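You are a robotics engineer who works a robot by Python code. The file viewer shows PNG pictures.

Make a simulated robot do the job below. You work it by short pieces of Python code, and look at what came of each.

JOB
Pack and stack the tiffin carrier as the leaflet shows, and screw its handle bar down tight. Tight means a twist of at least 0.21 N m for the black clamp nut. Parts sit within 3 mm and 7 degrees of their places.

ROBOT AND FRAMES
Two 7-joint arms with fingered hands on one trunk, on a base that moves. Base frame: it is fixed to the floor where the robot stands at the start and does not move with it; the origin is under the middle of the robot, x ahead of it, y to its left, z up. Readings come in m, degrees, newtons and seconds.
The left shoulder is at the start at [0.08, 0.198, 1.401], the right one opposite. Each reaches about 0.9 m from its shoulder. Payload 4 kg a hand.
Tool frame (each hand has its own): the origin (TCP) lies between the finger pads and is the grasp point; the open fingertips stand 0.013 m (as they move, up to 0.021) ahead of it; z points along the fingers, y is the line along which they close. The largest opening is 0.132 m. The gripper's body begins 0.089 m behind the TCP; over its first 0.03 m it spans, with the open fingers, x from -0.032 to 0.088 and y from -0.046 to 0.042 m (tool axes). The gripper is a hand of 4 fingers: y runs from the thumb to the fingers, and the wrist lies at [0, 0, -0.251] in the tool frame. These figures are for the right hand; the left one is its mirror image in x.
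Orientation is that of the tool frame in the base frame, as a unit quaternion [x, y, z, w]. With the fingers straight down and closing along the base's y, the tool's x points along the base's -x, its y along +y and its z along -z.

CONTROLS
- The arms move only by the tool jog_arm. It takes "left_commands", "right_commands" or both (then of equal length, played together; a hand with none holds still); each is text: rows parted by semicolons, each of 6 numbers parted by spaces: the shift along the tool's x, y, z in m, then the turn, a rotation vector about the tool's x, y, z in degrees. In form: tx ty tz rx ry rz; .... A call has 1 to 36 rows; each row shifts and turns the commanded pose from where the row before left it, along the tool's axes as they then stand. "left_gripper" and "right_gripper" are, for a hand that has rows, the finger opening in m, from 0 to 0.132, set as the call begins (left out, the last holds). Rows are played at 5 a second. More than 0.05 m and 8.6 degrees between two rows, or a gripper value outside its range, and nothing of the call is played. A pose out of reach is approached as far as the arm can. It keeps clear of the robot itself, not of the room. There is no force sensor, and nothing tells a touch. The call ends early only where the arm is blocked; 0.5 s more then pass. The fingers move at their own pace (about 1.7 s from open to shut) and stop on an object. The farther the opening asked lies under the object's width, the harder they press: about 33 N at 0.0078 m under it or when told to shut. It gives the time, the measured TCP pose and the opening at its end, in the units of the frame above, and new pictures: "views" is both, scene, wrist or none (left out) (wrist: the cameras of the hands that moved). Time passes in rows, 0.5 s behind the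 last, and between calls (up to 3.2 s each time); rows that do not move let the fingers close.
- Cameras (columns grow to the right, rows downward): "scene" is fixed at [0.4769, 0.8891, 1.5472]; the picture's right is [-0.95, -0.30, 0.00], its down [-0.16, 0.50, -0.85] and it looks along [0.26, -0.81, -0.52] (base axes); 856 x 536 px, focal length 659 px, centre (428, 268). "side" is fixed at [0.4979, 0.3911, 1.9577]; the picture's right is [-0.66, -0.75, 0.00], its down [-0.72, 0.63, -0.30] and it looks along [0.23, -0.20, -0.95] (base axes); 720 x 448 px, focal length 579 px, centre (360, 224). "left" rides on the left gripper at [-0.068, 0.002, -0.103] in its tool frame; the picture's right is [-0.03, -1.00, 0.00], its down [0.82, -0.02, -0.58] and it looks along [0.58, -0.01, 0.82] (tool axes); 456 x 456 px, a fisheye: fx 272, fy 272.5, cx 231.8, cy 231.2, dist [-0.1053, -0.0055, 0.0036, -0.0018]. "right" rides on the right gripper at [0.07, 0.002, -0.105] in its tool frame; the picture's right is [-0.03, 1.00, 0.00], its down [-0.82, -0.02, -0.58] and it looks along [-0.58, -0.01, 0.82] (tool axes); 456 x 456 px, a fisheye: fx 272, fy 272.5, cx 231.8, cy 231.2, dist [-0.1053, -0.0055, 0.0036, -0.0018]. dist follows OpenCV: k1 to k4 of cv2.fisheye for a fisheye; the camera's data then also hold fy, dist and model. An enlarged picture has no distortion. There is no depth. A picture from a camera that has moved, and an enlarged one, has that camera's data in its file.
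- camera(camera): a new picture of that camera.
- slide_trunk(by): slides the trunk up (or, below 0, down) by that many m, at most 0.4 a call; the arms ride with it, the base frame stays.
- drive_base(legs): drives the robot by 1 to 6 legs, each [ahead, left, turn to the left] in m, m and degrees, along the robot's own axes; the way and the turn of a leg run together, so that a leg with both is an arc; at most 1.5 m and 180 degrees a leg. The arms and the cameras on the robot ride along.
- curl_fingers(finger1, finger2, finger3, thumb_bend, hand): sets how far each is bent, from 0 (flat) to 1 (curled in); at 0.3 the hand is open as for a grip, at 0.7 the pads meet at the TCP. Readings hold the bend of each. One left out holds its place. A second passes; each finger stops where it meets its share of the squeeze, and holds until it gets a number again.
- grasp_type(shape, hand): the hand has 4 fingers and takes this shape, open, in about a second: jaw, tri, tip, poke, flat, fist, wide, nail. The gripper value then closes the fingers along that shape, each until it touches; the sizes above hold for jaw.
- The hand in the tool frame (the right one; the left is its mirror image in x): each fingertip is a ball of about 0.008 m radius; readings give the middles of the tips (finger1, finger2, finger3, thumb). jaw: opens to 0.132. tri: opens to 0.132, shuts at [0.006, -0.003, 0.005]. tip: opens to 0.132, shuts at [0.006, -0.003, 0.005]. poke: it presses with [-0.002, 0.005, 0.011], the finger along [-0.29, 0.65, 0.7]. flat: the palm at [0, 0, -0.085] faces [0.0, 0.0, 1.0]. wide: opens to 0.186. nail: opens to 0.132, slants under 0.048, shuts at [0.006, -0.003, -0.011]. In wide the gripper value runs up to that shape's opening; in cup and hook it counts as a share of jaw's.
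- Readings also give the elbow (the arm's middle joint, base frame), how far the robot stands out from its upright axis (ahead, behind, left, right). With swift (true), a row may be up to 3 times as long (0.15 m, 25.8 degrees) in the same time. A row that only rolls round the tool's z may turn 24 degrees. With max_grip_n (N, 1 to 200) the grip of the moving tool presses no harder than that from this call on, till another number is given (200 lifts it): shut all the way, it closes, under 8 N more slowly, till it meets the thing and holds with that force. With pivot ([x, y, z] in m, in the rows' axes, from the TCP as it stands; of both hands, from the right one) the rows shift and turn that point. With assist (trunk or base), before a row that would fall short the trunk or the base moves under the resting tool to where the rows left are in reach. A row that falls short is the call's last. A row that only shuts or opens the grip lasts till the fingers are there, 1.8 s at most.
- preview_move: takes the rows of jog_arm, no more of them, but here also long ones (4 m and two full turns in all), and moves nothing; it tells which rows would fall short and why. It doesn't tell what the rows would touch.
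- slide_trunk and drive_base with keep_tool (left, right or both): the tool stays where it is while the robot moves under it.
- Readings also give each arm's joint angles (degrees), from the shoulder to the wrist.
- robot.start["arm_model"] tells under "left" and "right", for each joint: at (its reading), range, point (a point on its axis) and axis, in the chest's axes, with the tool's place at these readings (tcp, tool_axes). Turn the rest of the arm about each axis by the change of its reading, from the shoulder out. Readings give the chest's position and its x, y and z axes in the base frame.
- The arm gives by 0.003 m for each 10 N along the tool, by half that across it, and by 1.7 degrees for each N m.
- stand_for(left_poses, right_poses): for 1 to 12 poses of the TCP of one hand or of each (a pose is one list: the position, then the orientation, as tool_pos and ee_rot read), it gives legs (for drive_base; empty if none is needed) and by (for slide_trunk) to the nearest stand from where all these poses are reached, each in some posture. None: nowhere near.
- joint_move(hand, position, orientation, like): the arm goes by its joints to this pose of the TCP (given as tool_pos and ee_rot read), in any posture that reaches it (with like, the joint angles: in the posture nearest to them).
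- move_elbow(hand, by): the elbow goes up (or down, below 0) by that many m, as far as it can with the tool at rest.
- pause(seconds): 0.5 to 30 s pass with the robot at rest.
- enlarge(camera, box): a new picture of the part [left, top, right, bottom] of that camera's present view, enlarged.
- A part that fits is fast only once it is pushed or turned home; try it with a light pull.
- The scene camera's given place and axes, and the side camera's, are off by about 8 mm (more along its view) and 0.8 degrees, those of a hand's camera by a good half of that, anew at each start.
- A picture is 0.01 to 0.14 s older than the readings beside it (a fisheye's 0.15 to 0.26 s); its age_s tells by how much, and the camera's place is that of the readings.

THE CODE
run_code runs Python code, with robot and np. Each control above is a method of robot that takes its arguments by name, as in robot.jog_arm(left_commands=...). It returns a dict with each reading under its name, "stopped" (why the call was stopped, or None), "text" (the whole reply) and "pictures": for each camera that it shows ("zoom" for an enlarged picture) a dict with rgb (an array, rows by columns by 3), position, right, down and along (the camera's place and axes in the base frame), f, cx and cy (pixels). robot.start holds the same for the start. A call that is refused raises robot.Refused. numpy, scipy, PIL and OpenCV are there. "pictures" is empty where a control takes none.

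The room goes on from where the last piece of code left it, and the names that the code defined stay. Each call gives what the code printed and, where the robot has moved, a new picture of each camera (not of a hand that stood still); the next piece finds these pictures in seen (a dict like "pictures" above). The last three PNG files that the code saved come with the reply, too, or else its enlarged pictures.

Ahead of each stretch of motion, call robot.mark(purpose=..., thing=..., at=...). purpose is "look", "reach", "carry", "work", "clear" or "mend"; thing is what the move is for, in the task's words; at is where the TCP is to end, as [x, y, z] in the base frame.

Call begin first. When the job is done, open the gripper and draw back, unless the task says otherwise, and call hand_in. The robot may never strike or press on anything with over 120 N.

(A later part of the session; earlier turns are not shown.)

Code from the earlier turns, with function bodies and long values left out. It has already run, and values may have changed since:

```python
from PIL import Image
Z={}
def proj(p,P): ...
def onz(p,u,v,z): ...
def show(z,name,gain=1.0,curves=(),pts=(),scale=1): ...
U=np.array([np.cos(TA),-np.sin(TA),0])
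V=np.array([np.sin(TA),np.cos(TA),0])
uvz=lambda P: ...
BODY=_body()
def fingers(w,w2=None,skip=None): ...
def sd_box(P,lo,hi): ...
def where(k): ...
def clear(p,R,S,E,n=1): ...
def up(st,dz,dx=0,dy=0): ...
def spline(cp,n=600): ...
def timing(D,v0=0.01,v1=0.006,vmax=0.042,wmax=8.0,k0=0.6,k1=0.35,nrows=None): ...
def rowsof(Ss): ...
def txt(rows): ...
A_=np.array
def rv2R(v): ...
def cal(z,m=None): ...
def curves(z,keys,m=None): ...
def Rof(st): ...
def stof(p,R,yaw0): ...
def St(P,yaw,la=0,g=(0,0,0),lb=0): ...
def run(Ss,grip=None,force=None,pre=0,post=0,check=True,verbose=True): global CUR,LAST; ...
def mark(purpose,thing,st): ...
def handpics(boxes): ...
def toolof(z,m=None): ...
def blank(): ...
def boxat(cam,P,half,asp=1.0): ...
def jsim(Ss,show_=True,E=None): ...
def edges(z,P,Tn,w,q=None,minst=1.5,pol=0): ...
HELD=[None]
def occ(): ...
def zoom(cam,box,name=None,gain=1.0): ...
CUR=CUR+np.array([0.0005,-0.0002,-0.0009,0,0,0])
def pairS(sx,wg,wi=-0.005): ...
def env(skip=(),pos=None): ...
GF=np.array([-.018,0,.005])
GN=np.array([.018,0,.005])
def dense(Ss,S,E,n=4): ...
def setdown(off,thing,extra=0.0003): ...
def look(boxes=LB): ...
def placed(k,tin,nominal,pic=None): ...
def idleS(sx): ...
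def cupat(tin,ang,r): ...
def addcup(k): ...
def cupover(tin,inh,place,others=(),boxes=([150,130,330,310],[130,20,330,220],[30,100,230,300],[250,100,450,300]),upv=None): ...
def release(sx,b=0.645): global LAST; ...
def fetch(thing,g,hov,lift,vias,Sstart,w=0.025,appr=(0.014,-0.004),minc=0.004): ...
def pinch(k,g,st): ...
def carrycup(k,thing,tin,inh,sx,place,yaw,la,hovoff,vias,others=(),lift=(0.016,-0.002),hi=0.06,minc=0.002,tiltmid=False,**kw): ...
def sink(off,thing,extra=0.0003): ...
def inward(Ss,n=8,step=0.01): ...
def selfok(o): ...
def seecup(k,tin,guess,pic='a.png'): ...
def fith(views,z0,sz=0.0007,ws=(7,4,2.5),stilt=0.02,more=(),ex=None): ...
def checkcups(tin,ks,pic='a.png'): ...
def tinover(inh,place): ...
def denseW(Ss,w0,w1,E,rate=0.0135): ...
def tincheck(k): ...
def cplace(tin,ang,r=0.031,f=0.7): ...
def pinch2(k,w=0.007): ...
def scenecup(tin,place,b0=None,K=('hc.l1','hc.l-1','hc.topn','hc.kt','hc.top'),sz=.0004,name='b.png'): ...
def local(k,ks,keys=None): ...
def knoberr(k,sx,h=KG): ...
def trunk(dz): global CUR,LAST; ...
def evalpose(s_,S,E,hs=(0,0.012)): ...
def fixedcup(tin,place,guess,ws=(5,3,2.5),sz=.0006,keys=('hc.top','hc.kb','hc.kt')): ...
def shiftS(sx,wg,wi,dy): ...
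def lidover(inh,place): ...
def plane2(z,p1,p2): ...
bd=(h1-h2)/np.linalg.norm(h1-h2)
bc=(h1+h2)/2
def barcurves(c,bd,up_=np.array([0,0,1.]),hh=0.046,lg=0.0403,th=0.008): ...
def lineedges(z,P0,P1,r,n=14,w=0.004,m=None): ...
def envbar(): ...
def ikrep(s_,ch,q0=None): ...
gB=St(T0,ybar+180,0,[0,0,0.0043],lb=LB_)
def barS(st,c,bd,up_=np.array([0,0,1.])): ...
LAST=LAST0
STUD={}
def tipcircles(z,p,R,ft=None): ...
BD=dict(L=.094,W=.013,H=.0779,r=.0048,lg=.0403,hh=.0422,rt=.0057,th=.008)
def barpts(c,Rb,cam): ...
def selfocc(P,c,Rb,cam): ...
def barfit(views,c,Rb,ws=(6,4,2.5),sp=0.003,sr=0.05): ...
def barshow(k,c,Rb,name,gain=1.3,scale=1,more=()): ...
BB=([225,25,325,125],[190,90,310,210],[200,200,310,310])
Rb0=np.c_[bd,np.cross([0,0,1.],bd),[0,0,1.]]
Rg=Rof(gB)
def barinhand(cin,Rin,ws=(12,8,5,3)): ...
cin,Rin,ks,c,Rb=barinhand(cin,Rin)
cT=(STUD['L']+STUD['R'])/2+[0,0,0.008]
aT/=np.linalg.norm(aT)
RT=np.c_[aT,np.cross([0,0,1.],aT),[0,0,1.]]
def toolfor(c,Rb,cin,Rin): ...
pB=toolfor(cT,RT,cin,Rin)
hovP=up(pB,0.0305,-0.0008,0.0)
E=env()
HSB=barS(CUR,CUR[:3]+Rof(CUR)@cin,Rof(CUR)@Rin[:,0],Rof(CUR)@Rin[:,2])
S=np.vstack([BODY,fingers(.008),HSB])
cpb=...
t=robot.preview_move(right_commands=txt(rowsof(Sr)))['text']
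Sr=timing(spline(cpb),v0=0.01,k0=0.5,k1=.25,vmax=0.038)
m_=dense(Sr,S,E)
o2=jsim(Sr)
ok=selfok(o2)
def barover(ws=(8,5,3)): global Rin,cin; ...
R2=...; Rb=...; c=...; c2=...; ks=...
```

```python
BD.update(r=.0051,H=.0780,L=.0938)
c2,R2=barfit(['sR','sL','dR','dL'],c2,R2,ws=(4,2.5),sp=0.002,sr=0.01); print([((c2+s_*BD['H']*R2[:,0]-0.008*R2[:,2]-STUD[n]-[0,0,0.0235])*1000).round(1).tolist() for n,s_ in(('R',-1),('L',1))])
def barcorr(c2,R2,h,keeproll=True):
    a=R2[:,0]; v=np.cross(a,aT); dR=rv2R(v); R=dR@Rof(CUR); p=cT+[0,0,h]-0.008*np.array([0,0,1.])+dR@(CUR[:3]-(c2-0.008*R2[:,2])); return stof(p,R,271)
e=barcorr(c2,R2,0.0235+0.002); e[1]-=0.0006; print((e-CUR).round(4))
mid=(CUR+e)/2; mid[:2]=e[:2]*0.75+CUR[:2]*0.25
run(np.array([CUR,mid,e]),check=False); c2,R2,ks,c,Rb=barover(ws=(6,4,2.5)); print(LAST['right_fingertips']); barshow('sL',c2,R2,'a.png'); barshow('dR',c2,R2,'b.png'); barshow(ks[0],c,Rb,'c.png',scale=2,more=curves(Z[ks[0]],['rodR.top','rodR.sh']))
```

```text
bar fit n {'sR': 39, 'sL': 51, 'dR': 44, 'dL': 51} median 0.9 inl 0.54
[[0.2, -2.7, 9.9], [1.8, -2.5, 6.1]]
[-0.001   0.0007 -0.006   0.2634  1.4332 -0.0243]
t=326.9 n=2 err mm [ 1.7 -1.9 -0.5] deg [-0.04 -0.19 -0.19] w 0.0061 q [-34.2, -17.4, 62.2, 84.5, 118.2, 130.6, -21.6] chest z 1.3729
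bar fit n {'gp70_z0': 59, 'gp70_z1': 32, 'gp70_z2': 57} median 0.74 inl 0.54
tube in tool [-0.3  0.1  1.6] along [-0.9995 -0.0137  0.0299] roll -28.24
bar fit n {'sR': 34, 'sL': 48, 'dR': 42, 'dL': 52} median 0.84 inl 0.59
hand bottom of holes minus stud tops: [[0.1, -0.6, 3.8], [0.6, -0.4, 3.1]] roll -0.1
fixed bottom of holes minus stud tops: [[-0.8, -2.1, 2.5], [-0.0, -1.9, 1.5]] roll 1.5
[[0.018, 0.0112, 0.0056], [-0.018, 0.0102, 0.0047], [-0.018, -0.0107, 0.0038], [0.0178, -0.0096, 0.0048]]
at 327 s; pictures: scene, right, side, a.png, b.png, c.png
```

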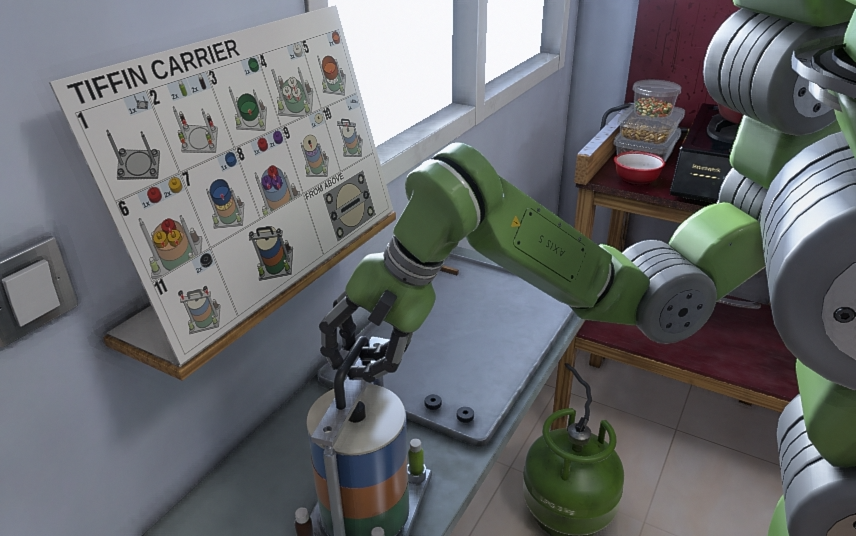

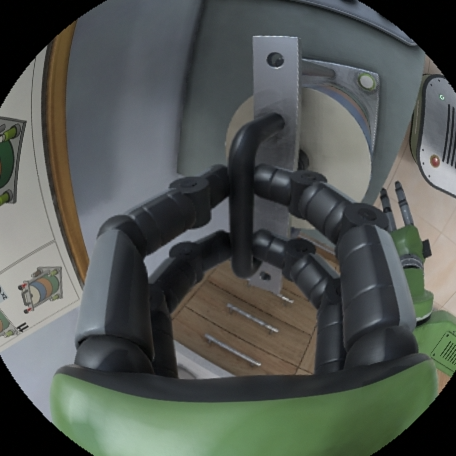

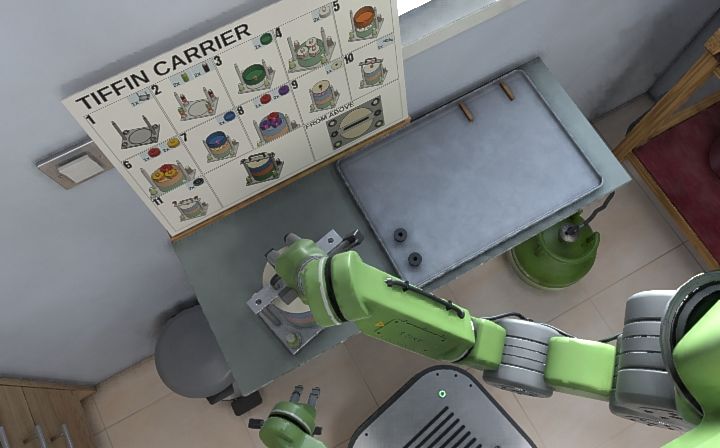

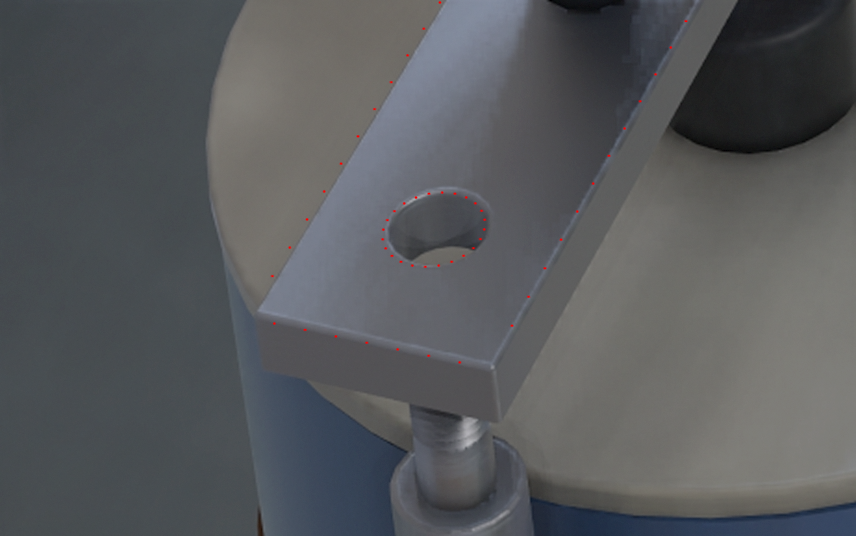

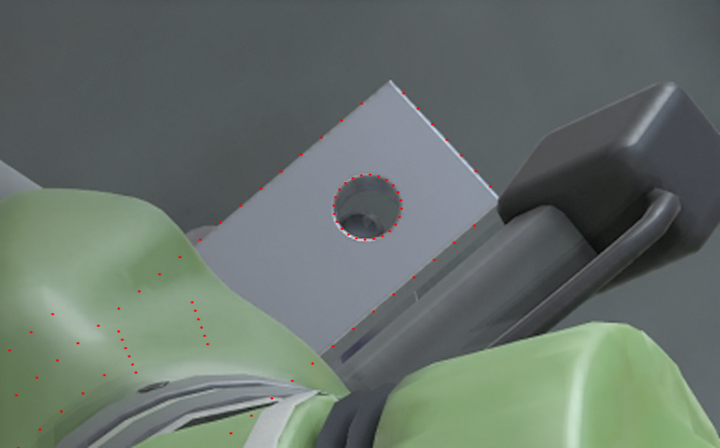

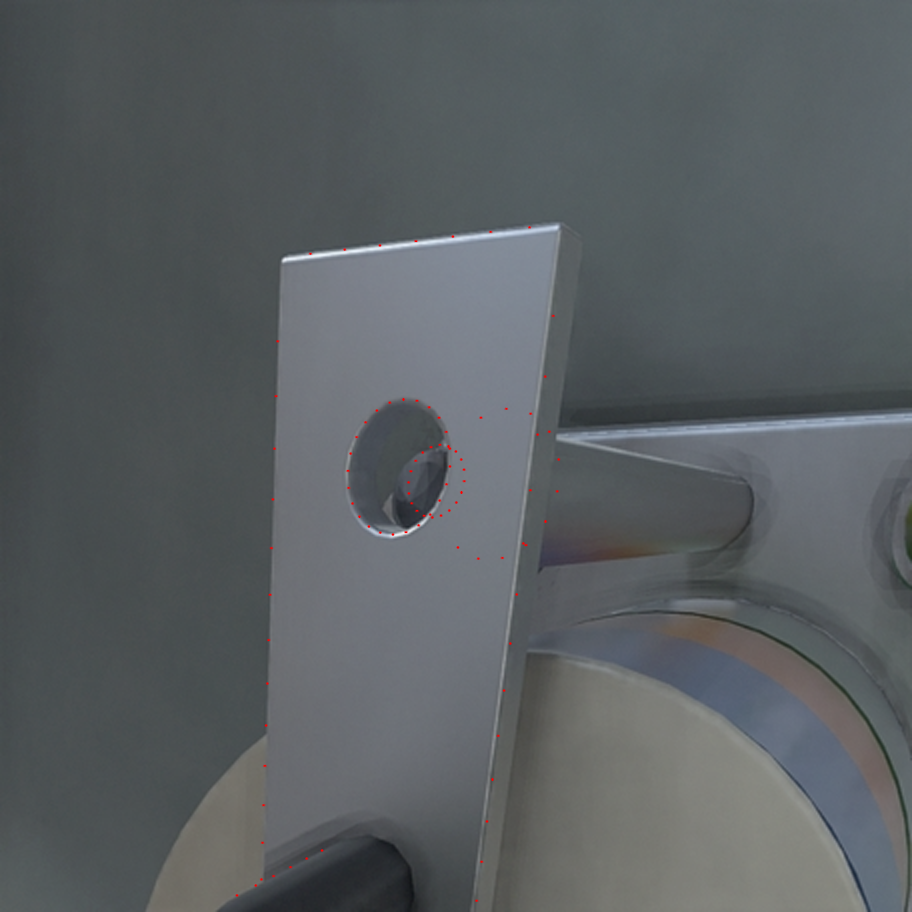

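```python
hR=c2-BD['H']*R2[:,0]; hL=c2+BD['H']*R2[:,0]; a_=np.linspace(0,6.283,40)[:,None]; cir=lambda c,r:c+r*np.c_[np.cos(a_),np.sin(a_),0*a_]
ims=[]
for n,h in(('R',hR),('L',hL)):
    z=zoom('side',boxat('side',h,9,1.0)); Z['dh'+n]=z; show(z,'t.png',1.6,[cir(STUD[n]+[0,0,.0235],.003),cir(h,.0051),cir(h-[0,0,.008],.0049)]); im=np.array(Image.open('t.png')); ims.append(np.vstack([np.clip(255*(z['rgb']/255.)**(1/1.6),0,255).astype(np.uint8),im]))
Image.fromarray(np.hstack(ims)).save('a.png')
z=zoom('right',[255,38,300,83]); z['grp']=Z[ks[0]]['grp']; Z['hR']=z; show(z,'b.png',1.8,scale=2)
```

```text
at 327 s; pictures: t.png, a.png, b.png
```

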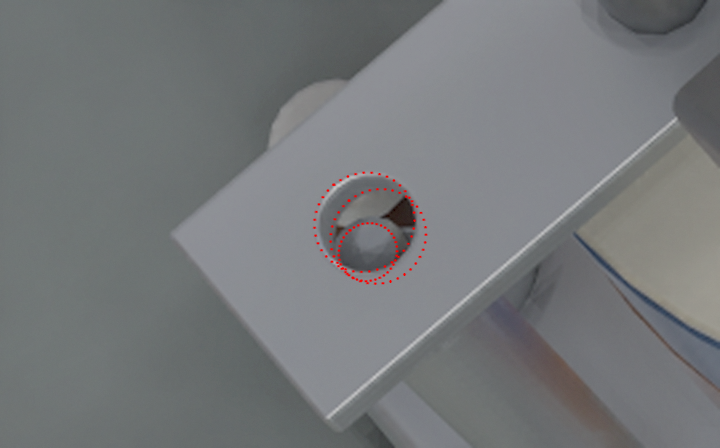

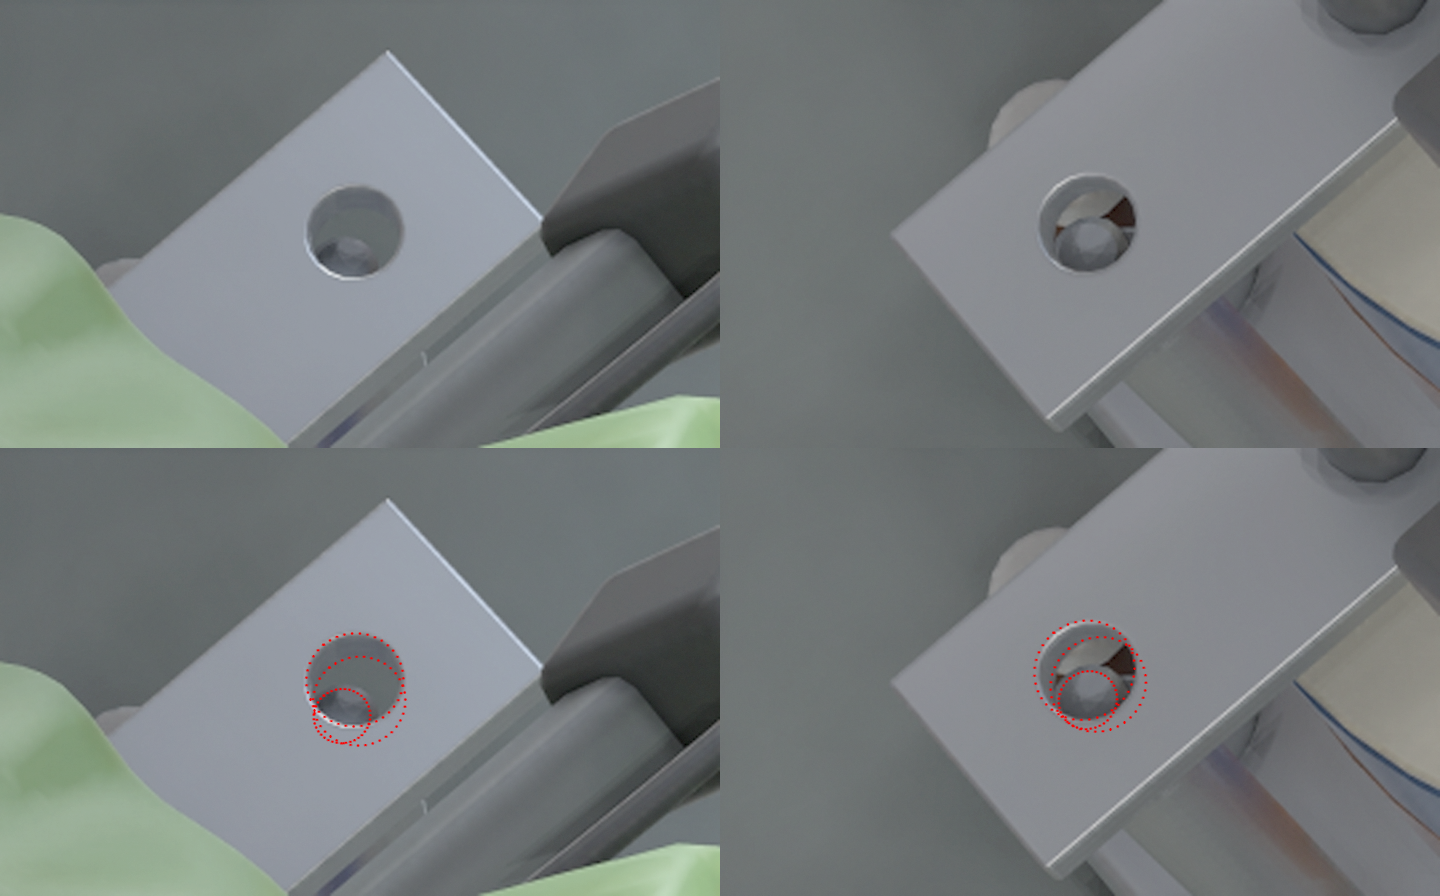

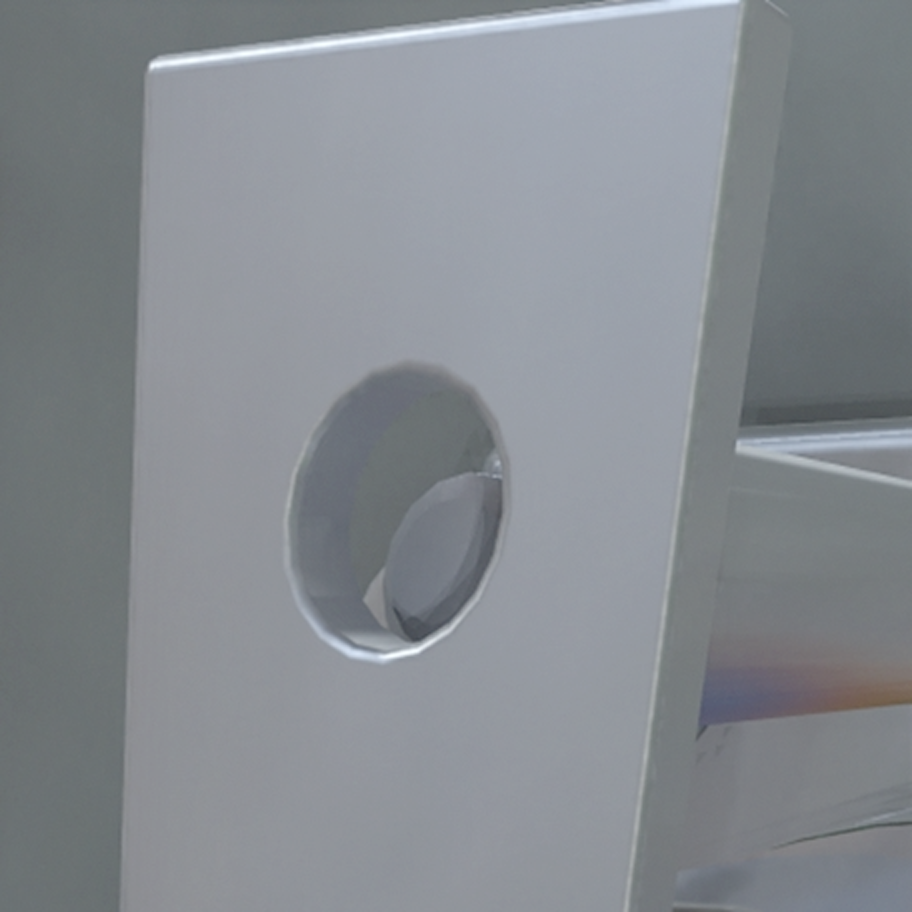

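```python
e=CUR+np.r_[0.00035,0.0018,0,0.2,0.2,0]
run(np.array([CUR,e,up(e,-0.002),up(e,-0.0045),up(e,-0.007)]),check=False); c2,R2,ks,c,Rb=barover(ws=(8,5,2.5)); print(LAST['right_fingertips']); barshow('sL',c2,R2,'a.png'); barshow('dR',c2,R2,'b.png'); barshow(ks[0],c,Rb,'c.png',scale=2)
```

```text
t=328.2 n=4 err mm [ 0.  -2.4 -1.5] deg [-0.4  -0.1   0.04] w 0.0062 q [-34.2, -17.2, 60.7, 85.0, 119.6, 129.3, -20.3] chest z 1.3728
bar fit n {'gp71_z0': 58, 'gp71_z1': 30, 'gp71_z2': 52} median 0.83 inl 0.58
tube in tool [-0.4 -0.1  1.4] along [-0.9995 -0.0134  0.0276] roll -28.37
bar fit n {'sR': 35, 'sL': 59, 'dR': 41, 'dL': 53} median 1.18 inl 0.45
hand bottom of holes minus stud tops: [[-0.8, 0.9, -5.2], [-0.8, 1.1, -4.5]] roll 0.1
fixed bottom of holes minus stud tops: [[-1.1, 0.2, -5.4], [-0.8, 0.4, -4.7]] roll 0.1
[[0.018, 0.0112, 0.0056], [-0.0187, 0.0109, 0.0041], [-0.018, -0.0107, 0.0038], [0.0178, -0.0096, 0.0048]]
at 328 s; pictures: scene, right, side, a.png, b.png, c.png
```

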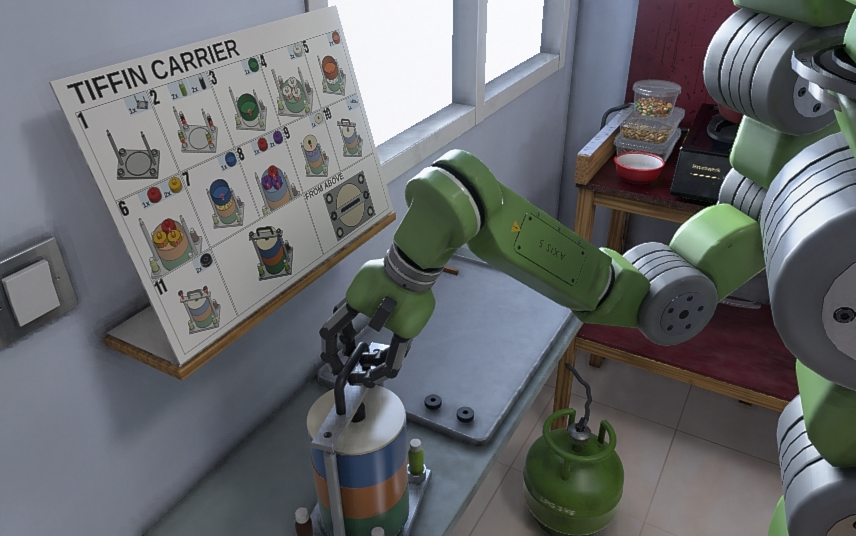

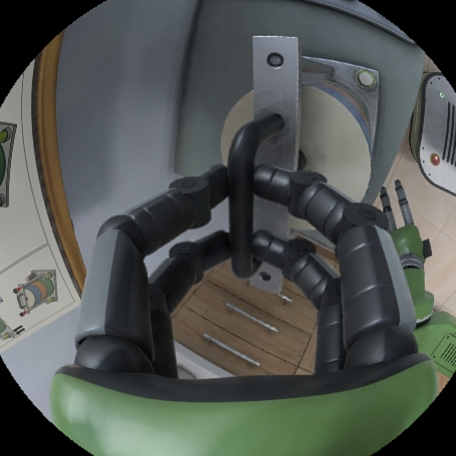

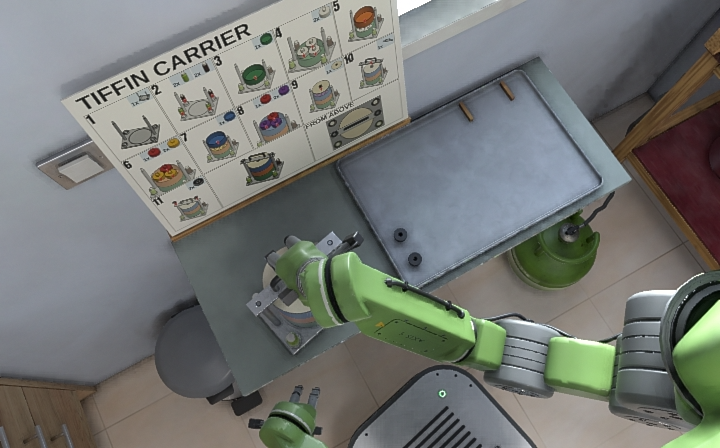

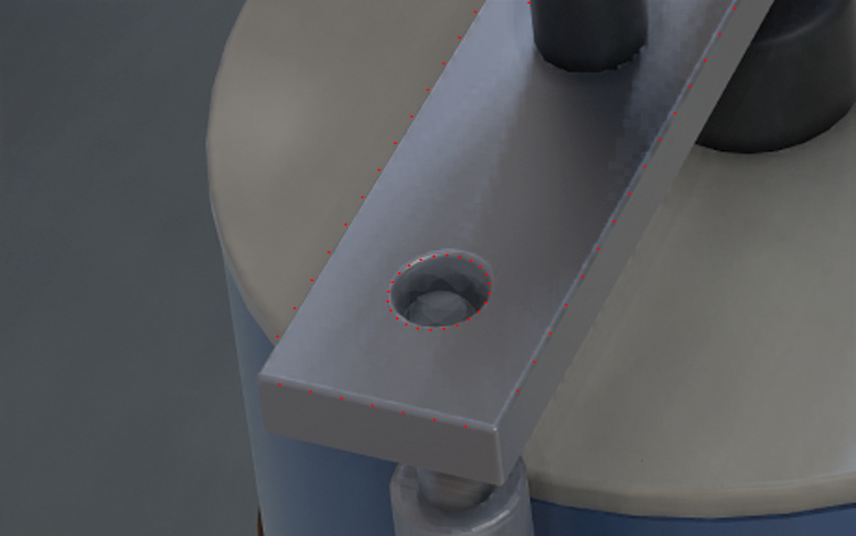

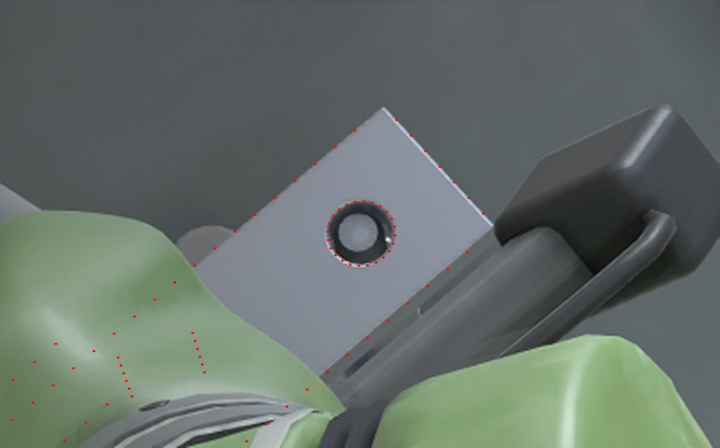

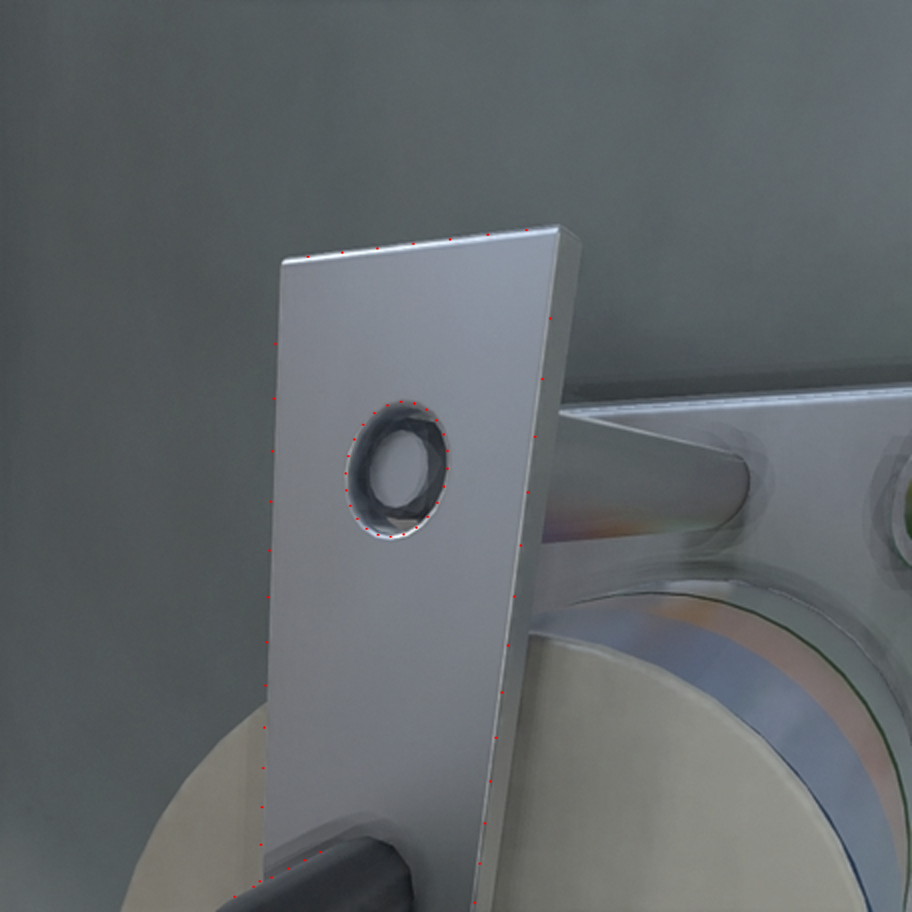

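```python
e=up(CUR,-0.0189,0.0007,-0.0002)
run(np.array([CUR,up(e,0.015),up(e,0.010),up(e,0.005),up(e,0.0018),e]),check=False); c2,R2,ks,c,Rb=barover(ws=(8,5,2.5)); print(LAST['right_fingertips']); barshow('sL',c2,R2,'a.png'); barshow('sR',c2,R2,'b.png')
```

```text
t=329.4 n=5 err mm [ 0.  -1.4  0.7] deg [-0.4  -0.1   0.04] w 0.0062 q [-34.1, -17.2, 57.5, 86.0, 121.9, 125.7, -17.6] chest z 1.3728
bar fit n {'gp72_z0': 54, 'gp72_z1': 32, 'gp72_z2': 51} median 0.83 inl 0.54
tube in tool [-0.5 -0.1  1.1] along [-0.9994 -0.0139  0.0315] roll -28.4
bar fit n {'sR': 33, 'sL': 62, 'dR': 38, 'dL': 49} median 0.78 inl 0.59
hand bottom of holes minus stud tops: [[-0.2, 0.6, -22.7], [0.4, 0.8, -22.4]] roll 0.1
fixed bottom of holes minus stud tops: [[-0.6, 0.0, -23.1], [0.0, 0.3, -21.9]] roll 0.2
[[0.018, 0.0112, 0.0056], [-0.0187, 0.0109, 0.0041], [-0.018, -0.0107, 0.0038], [0.0178, -0.0096, 0.0048]]
at 329 s; pictures: scene, right, side, a.png, b.png
```

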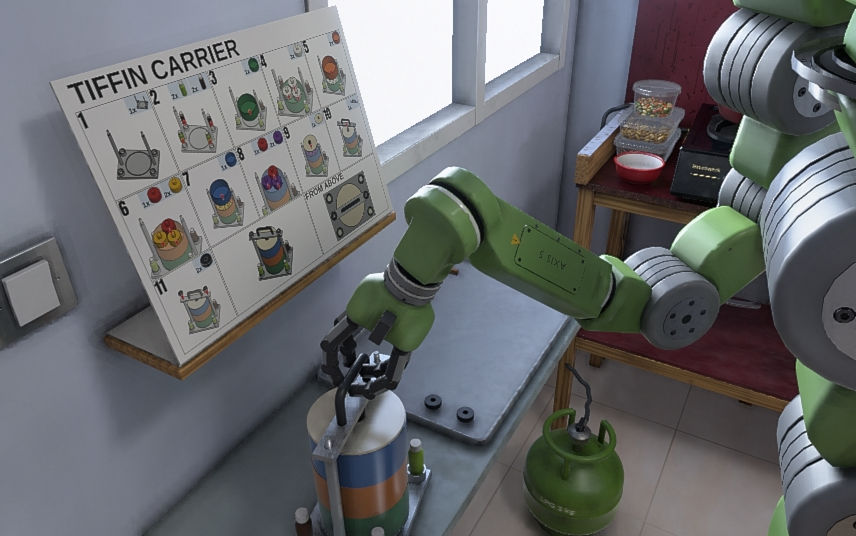

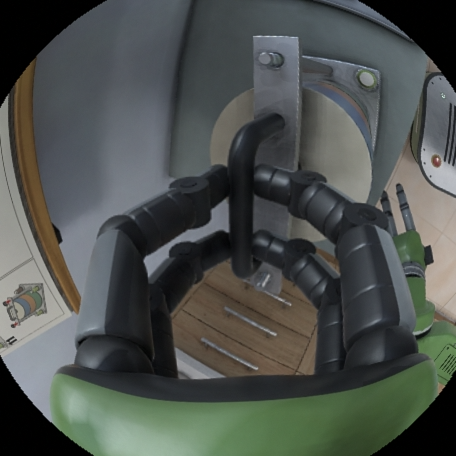

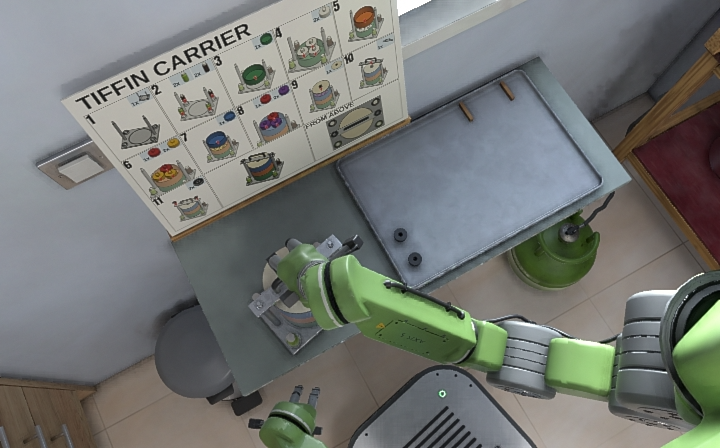

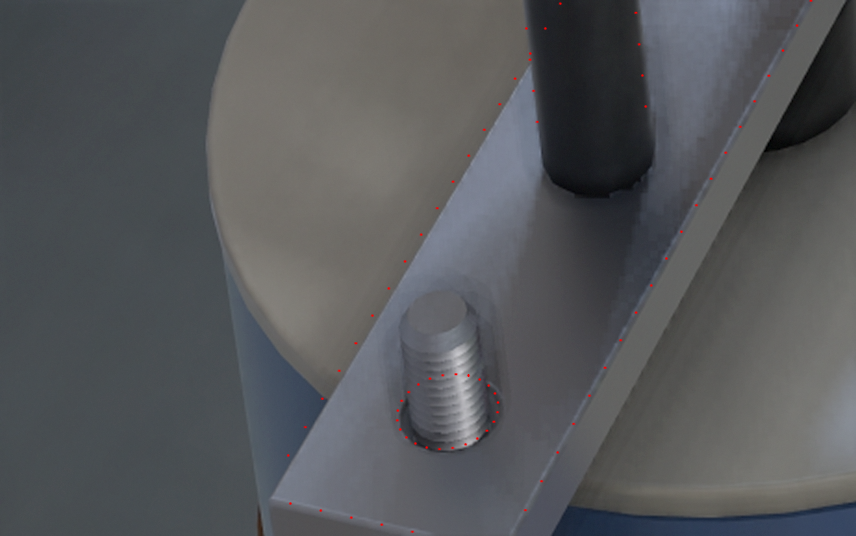

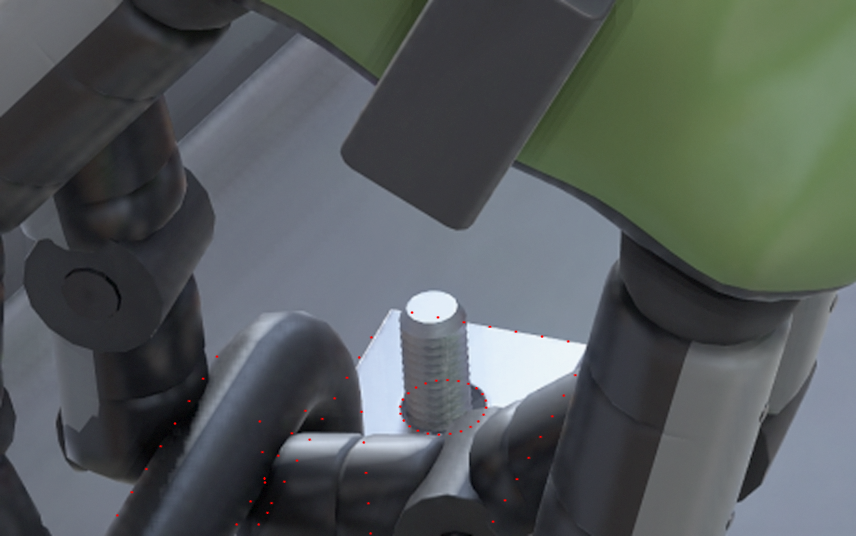

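```python
cor=[uvz(onz(cal(Z['D']),*p_,0.795)).round(3) for p_ in((337,160),(408,290),(603,187),(522,71))]; print(cor)
def sd_seg(P,a,b,r):
    d=b-a; t=np.clip((P-a)@d/(d@d),0,1); return np.linalg.norm(P-a-t[...,None]*d,axis=-1)-r
def envn(skip=()):
    E=env(skip); E['wall']=lambda P:0.904-P@U; E['table']=lambda P:sd_box(P,(.55,-.25,.7),(.9,.69,0.7854))
    def flat(P):
        q=np.abs((P-cT+[0,0,.004])@RT)-[.094,.013,.004]; return np.linalg.norm(np.maximum(q,0),axis=-1)+np.minimum(q.max(-1),0)
    E['flat']=flat; a1,a2=cT-.0403*aT,cT+.0403*aT; hv=np.array([0,0,.0422])
    E['handle']=lambda P:np.minimum(np.minimum(sd_seg(P,a1,a1+hv*.9,.0058),sd_seg(P,a2,a2+hv*.9,.0058)),sd_seg(P,a1+hv+.004*aT,a2+hv-.004*aT,.0058))
    E['rim']=lambda P:np.minimum(sd_box(P,(.565,.298,.78),(.9,.310,.797)),sd_box(P,(.563,-.2,.78),(.575,.31,.797)))
    return E
NG=0.7854+0.0090; E=envn(['nut1']); ch=np.array(LAST['chest position'])
for y in(270,285,300,315,330): print('pick1',y,evalpose(St(np.r_[where('nut1')[:2],NG],y,0,GN),np.vstack([BODY,fingers(.038)]),{k:v for k,v in E.items() if k!='table'}))
E3={k:v for k,v in E.items() if k not in('flat','rodL','rodR','lidk')}
for n,G,sx in(('L',GN,1),('R',GF,-1)):
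  for zt in(0.9934+0.009,1.016):
    print(n,zt,' | '.join(f"{y}: "+evalpose(St(np.r_[STUD[n][:2],zt],y,0,G),np.vstack([BODY,fingers(.036)]),E3,(0,)) for y in(205,211,217,315,320,325,331,337)))
blank()
```

```text
[array([0.898, 0.297, 0.795]), array([0.574, 0.307, 0.795]), array([ 0.566, -0.171,  0.795]), array([ 0.889, -0.179,  0.795])]
pick1 270 -11rim fa83 e0 J5 143 J6 112 J7 -37
pick1 285 -11rim fa87 e0 J5 143 J6 112 J7 -52
pick1 300 -11rim fa91 e0 J5 143 J6 113 J7 -68
pick1 315 -11rim fa94 e0 J5 143 J6 113 J7 -83
pick1 330 -8rim fa96 e0 J5 143 J6 113 J7 -99
L 1.0024 205: 1hand fa127 e0 J5 122 J6 146 J7 41 | 211: 4hand fa128 e0 J5 122 J6 146 J7 35 | 217: 8hand fa129 e0 J5 122 J6 146 J7 30 | 315: 13hand fa154 e0 J5 118 J6 150 J7 -70 | 320: 11hand fa155 e0 J5 118 J6 150 J7 -75 | 325: 8hand fa156 e0 J5 118 J6 150 J7 -80 | 331: 4hand fa156 e0 J5 118 J6 151 J7 -86 | 337: 1hand fa157 e0 J5 118 J6 151 J7 -93
L 1.016 205: 1hand fa130 e0 J5 119 J6 149 J7 39 | 211: 4hand fa131 e0 J5 119 J6 149 J7 33 | 217: 8hand fa132 e0 J5 119 J6 149 J7 27 | 315: 13hand fa157 e0 J5 116 J6 153 J7 -72 | 320: 11hand fa158 e0 J5 116 J6 153 J7 -77 | 325: 8hand fa159 e0 J5 115 J6 153 J7 -83 | 331: 4hand fa159 e0 J5 115 J6 153 J7 -89 | 337: 1hand fa160 e0 J5 115 J6 154 J7 -95
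R 1.0024 205: 1hand fa124 e0 J5 112 J6 157 J7 14 | 211: 4hand fa123 e0 J5 112 J6 157 J7 8 | 217: 8hand fa122 e0 J5 112 J6 157 J7 2 | 315: 5leaf fa97 e0 J5 114 J6 155 J7 -95 | 320: 1leaf fa96 e0 J5 114 J6 154 J7 -100 | 325: -2leaf fa95 e0 J5 115 J6 154 J7 -105 | 331: -5leaf fa94 e0 J5 115 J6 154 J7 -110 | 337: -6leaf fa94 e0 J5 115 J6 154 J7 -116
R 1.016 205: 1hand fa127 e0 J5 109 J6 160 J7 12 | 211: 4hand fa126 e0 J5 109 J6 160 J7 5 | 217: 8hand fa125 e0 J5 109 J6 160 J7 -1 | 315: 8leaf fa99 e0 J5 112 J6 157 J7 -98 | 320: 4leaf fa99 e0 J5 112 J6 157 J7 -102 | 325: 1leaf fa98 e0 J5 112 J6 157 J7 -107 | 331: -2leaf fa97 e0 J5 112 J6 157 J7 -113 | 337: -3leaf fa97 e0 J5 112 J6 157 J7 -118
at 329 s; pictures: n.png
```

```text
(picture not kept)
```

```python
n1=where('nut1'); z=zoom('side',boxat('side',(n1+where('nut2'))/2+0.015*V,24,1.6)); Z['nd']=z
ln=lambda v,zz:np.array([u*U+v*V+[0,0,zz] for u in np.linspace(.6,.72,25)])
show(z,'a.png',1.5,[ln(v,.795) for v in(.30,.31)])
z=zoom('scene',boxat('scene',(n1+where('nut2'))/2+0.015*V,24,1.6)); Z['ns']=z; show(z,'b.png',1.5,[ln(v,.795) for v in(.30,.31)])
z=zoom('scene',boxat('scene',n1+[0,0,.004],9,1.6)); Z['ns1']=z; show(z,'c.png',2.2,[cir(np.r_[n1[:2],zz],.0141) for zz in(.7854,.7984)],scale=1)
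```

```text
at 329 s; pictures: a.png, b.png, c.png
```

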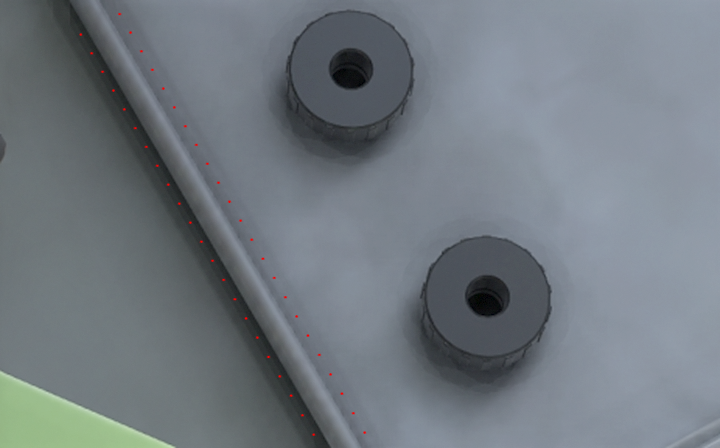

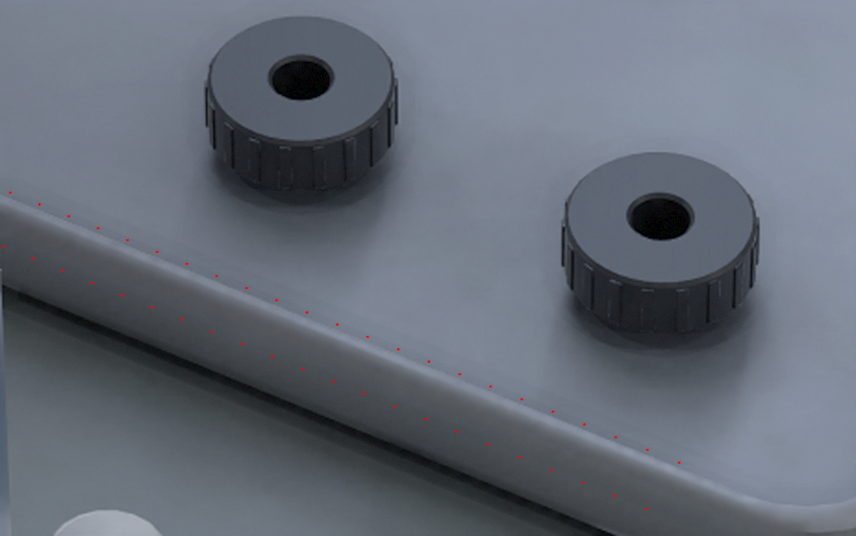

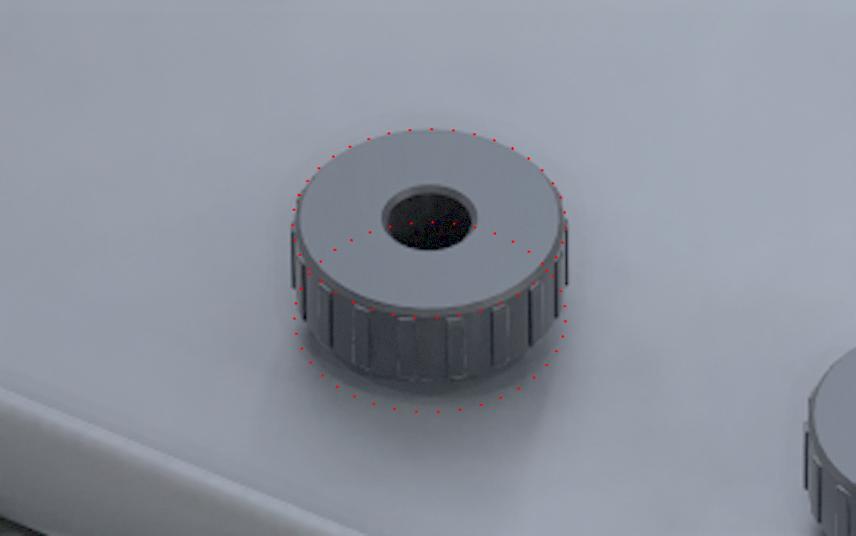

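```python
_envn=envn
def envn(skip=()):
    E=_envn(skip); E['rim']=lambda P:np.minimum(sd_box(P,(.565,.302,.78),(.9,.309,.7945)),sd_box(P,(.563,-.2,.78),(.571,.31,.7945))); return E
for k,G,sx,ys,sk in(('nut1',GN,1,(150,168,190,335,345,355,365,375,385),['nut1']),('nut1',GN,1,(335,345,355,365,375,385),['nut1','nut2']),('nut2',GF,-1,(240,260,280,300,315),['nut2'])):
    E={k_:v for k_,v in envn(sk).items() if k_!='table'}; print(k,sk)
    for y in ys:
        s_=St(np.r_[where(k)[:2],NG],y,0,G); print('  ',y,evalpose(s_,np.vstack([BODY,fingers(.036)]),E),'| shut',clear(s_[:3],Rof(s_),pairS(sx,.024,0.0),E,2))
blank()
```

```text
nut1 ['nut1']
   150 3rim fa63 e0 J5 144 J6 111 J7 80 | shut [(6.9, 'rim'), (35.0, 'nut2')]
   168 2rim fa62 e0 J5 144 J6 111 J7 63 | shut [(5.9, 'rim'), (41.1, 'nut2')]
   190 -5rim fa64 e0 J5 144 J6 111 J7 41 | shut [(4.8, 'rim'), (33.2, 'nut2')]
   335 -3rim fa97 e0 J5 143 J6 113 J7 -104 | shut [(0.0, 'nut2'), (6.4, 'rim')]
   345 1rim fa97 e0 J5 143 J6 113 J7 -114 | shut [(2.4, 'nut2'), (5.9, 'rim')]
   355 3rim fa97 e0 J5 143 J6 113 J7 -125 | shut [(1.5, 'nut2'), (6.1, 'rim')]
   365 1nut2 fa97 e0 J5 143 J6 113 J7 -135 | shut [(-0.8, 'nut2'), (6.8, 'rim')]
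   375 -5nut2 fa95 e0 J5 143 J6 113 J7 -146 | shut [(-1.4, 'nut2'), (8.3, 'rim')]
   385 -8nut2 fa94 e0 J5 143 J6 112 J7 -156 | shut [(-0.0, 'nut2'), (10.5, 'rim')]
nut1 ['nut1', 'nut2']
   335 -3rim fa97 e0 J5 143 J6 113 J7 -104 | shut [(6.4, 'rim'), (81.2, 'gb1')]
   345 1rim fa97 e0 J5 143 J6 113 J7 -114 | shut [(5.9, 'rim'), (84.5, 'gb1')]
   355 3rim fa97 e0 J5 143 J6 113 J7 -125 | shut [(6.1, 'rim'), (88.4, 'gb1')]
   365 3rim fa97 e0 J5 143 J6 113 J7 -135 | shut [(6.8, 'rim'), (86.7, 'gb1')]
   375 5rim fa95 e0 J5 143 J6 113 J7 -146 | shut [(8.3, 'rim'), (87.1, 'gb1')]
   385 7rim fa94 e0 J5 143 J6 112 J7 -156 | shut [(10.5, 'rim'), (89.4, 'gb1')]
nut2 ['nut2']
   240 4rim fa141 e0 J5 143 J6 114 J7 -11 | shut [(9.4, 'nut1'), (14.2, 'rim')]
   260 3nut1 fa138 e0 J5 143 J6 114 J7 -32 | shut [(6.6, 'nut1'), (14.0, 'rim')]
   280 3nut1 fa132 e0 J5 143 J6 113 J7 -52 | shut [(10.9, 'nut1'), (16.0, 'rim')]
   300 -7nut1 fa127 e0 J5 143 J6 113 J7 -71 | shut [(3.1, 'nut1'), (13.7, 'rim')]
   315 -7nut1 fa124 e0 J5 143 J6 113 J7 -86 | shut [(-0.7, 'nut1'), (9.5, 'rim')]
at 329 s; pictures: n.png
```

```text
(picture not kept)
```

```python
HELD[0]=False; E=envn(); dense(np.array([up(CUR,h) for h in np.arange(0,0.046,0.009)]),np.vstack([BODY,fingers(.036)]),E)
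mark('clear','handle bar',up(CUR,0.045)); run([CUR],grip=0.036,post=1); trunk(0.045)
for n in 'RL':
    P=STUD[n]+[0,0,0.012]; Z['s'+n]=zoom('scene',boxat('scene',P,24,1.6)); Z['d'+n]=zoom('side',boxat('side',P,20,1.6))
c2,R2=barfit(['sR','sL','dR','dL'],cT,RT,ws=(8,5,3),sp=0.002,sr=0.02); print([((c2+s_*BD['H']*R2[:,0]-0.008*R2[:,2]-STUD[n])*1000).round(1).tolist() for n,s_ in(('R',-1),('L',1))],np.degrees(R2[0,2]))
barshow('sR',c2,R2,'b.png'); z=zoom('scene',boxat('scene',cT+[0,0.02,-0.02],60,1.6),'a.png',1.3)
```

```text
9hand 8hand 8hand 10hand 16hand
t=330.8 n=1 err mm [-0.1 -1.2 -0.2] deg [-0.49  0.08  0.06] w 0.0365 q [-34.0, -17.1, 57.3, 86.0, 122.1, 125.5, -17.5] chest z 1.3729
332.0 None [ 1.5 -1.1 -0.8] [-0.4  -0.02 -0.04] [0.2579, 0.3281, 1.4169] [-34.0, -18.1, 59.2, 84.6, 122.5, 124.9, -17.0] [-0.827, 0.013]
bar fit n {'sR': 24, 'sL': 58, 'dR': 9, 'dL': 50} median 1.1 inl 0.48
[[-0.0, 0.2, -1.6], [0.4, 0.4, -0.4]] -0.08902469642129696
at 332 s; pictures: scene, right, left, side, b.png, a.png
```

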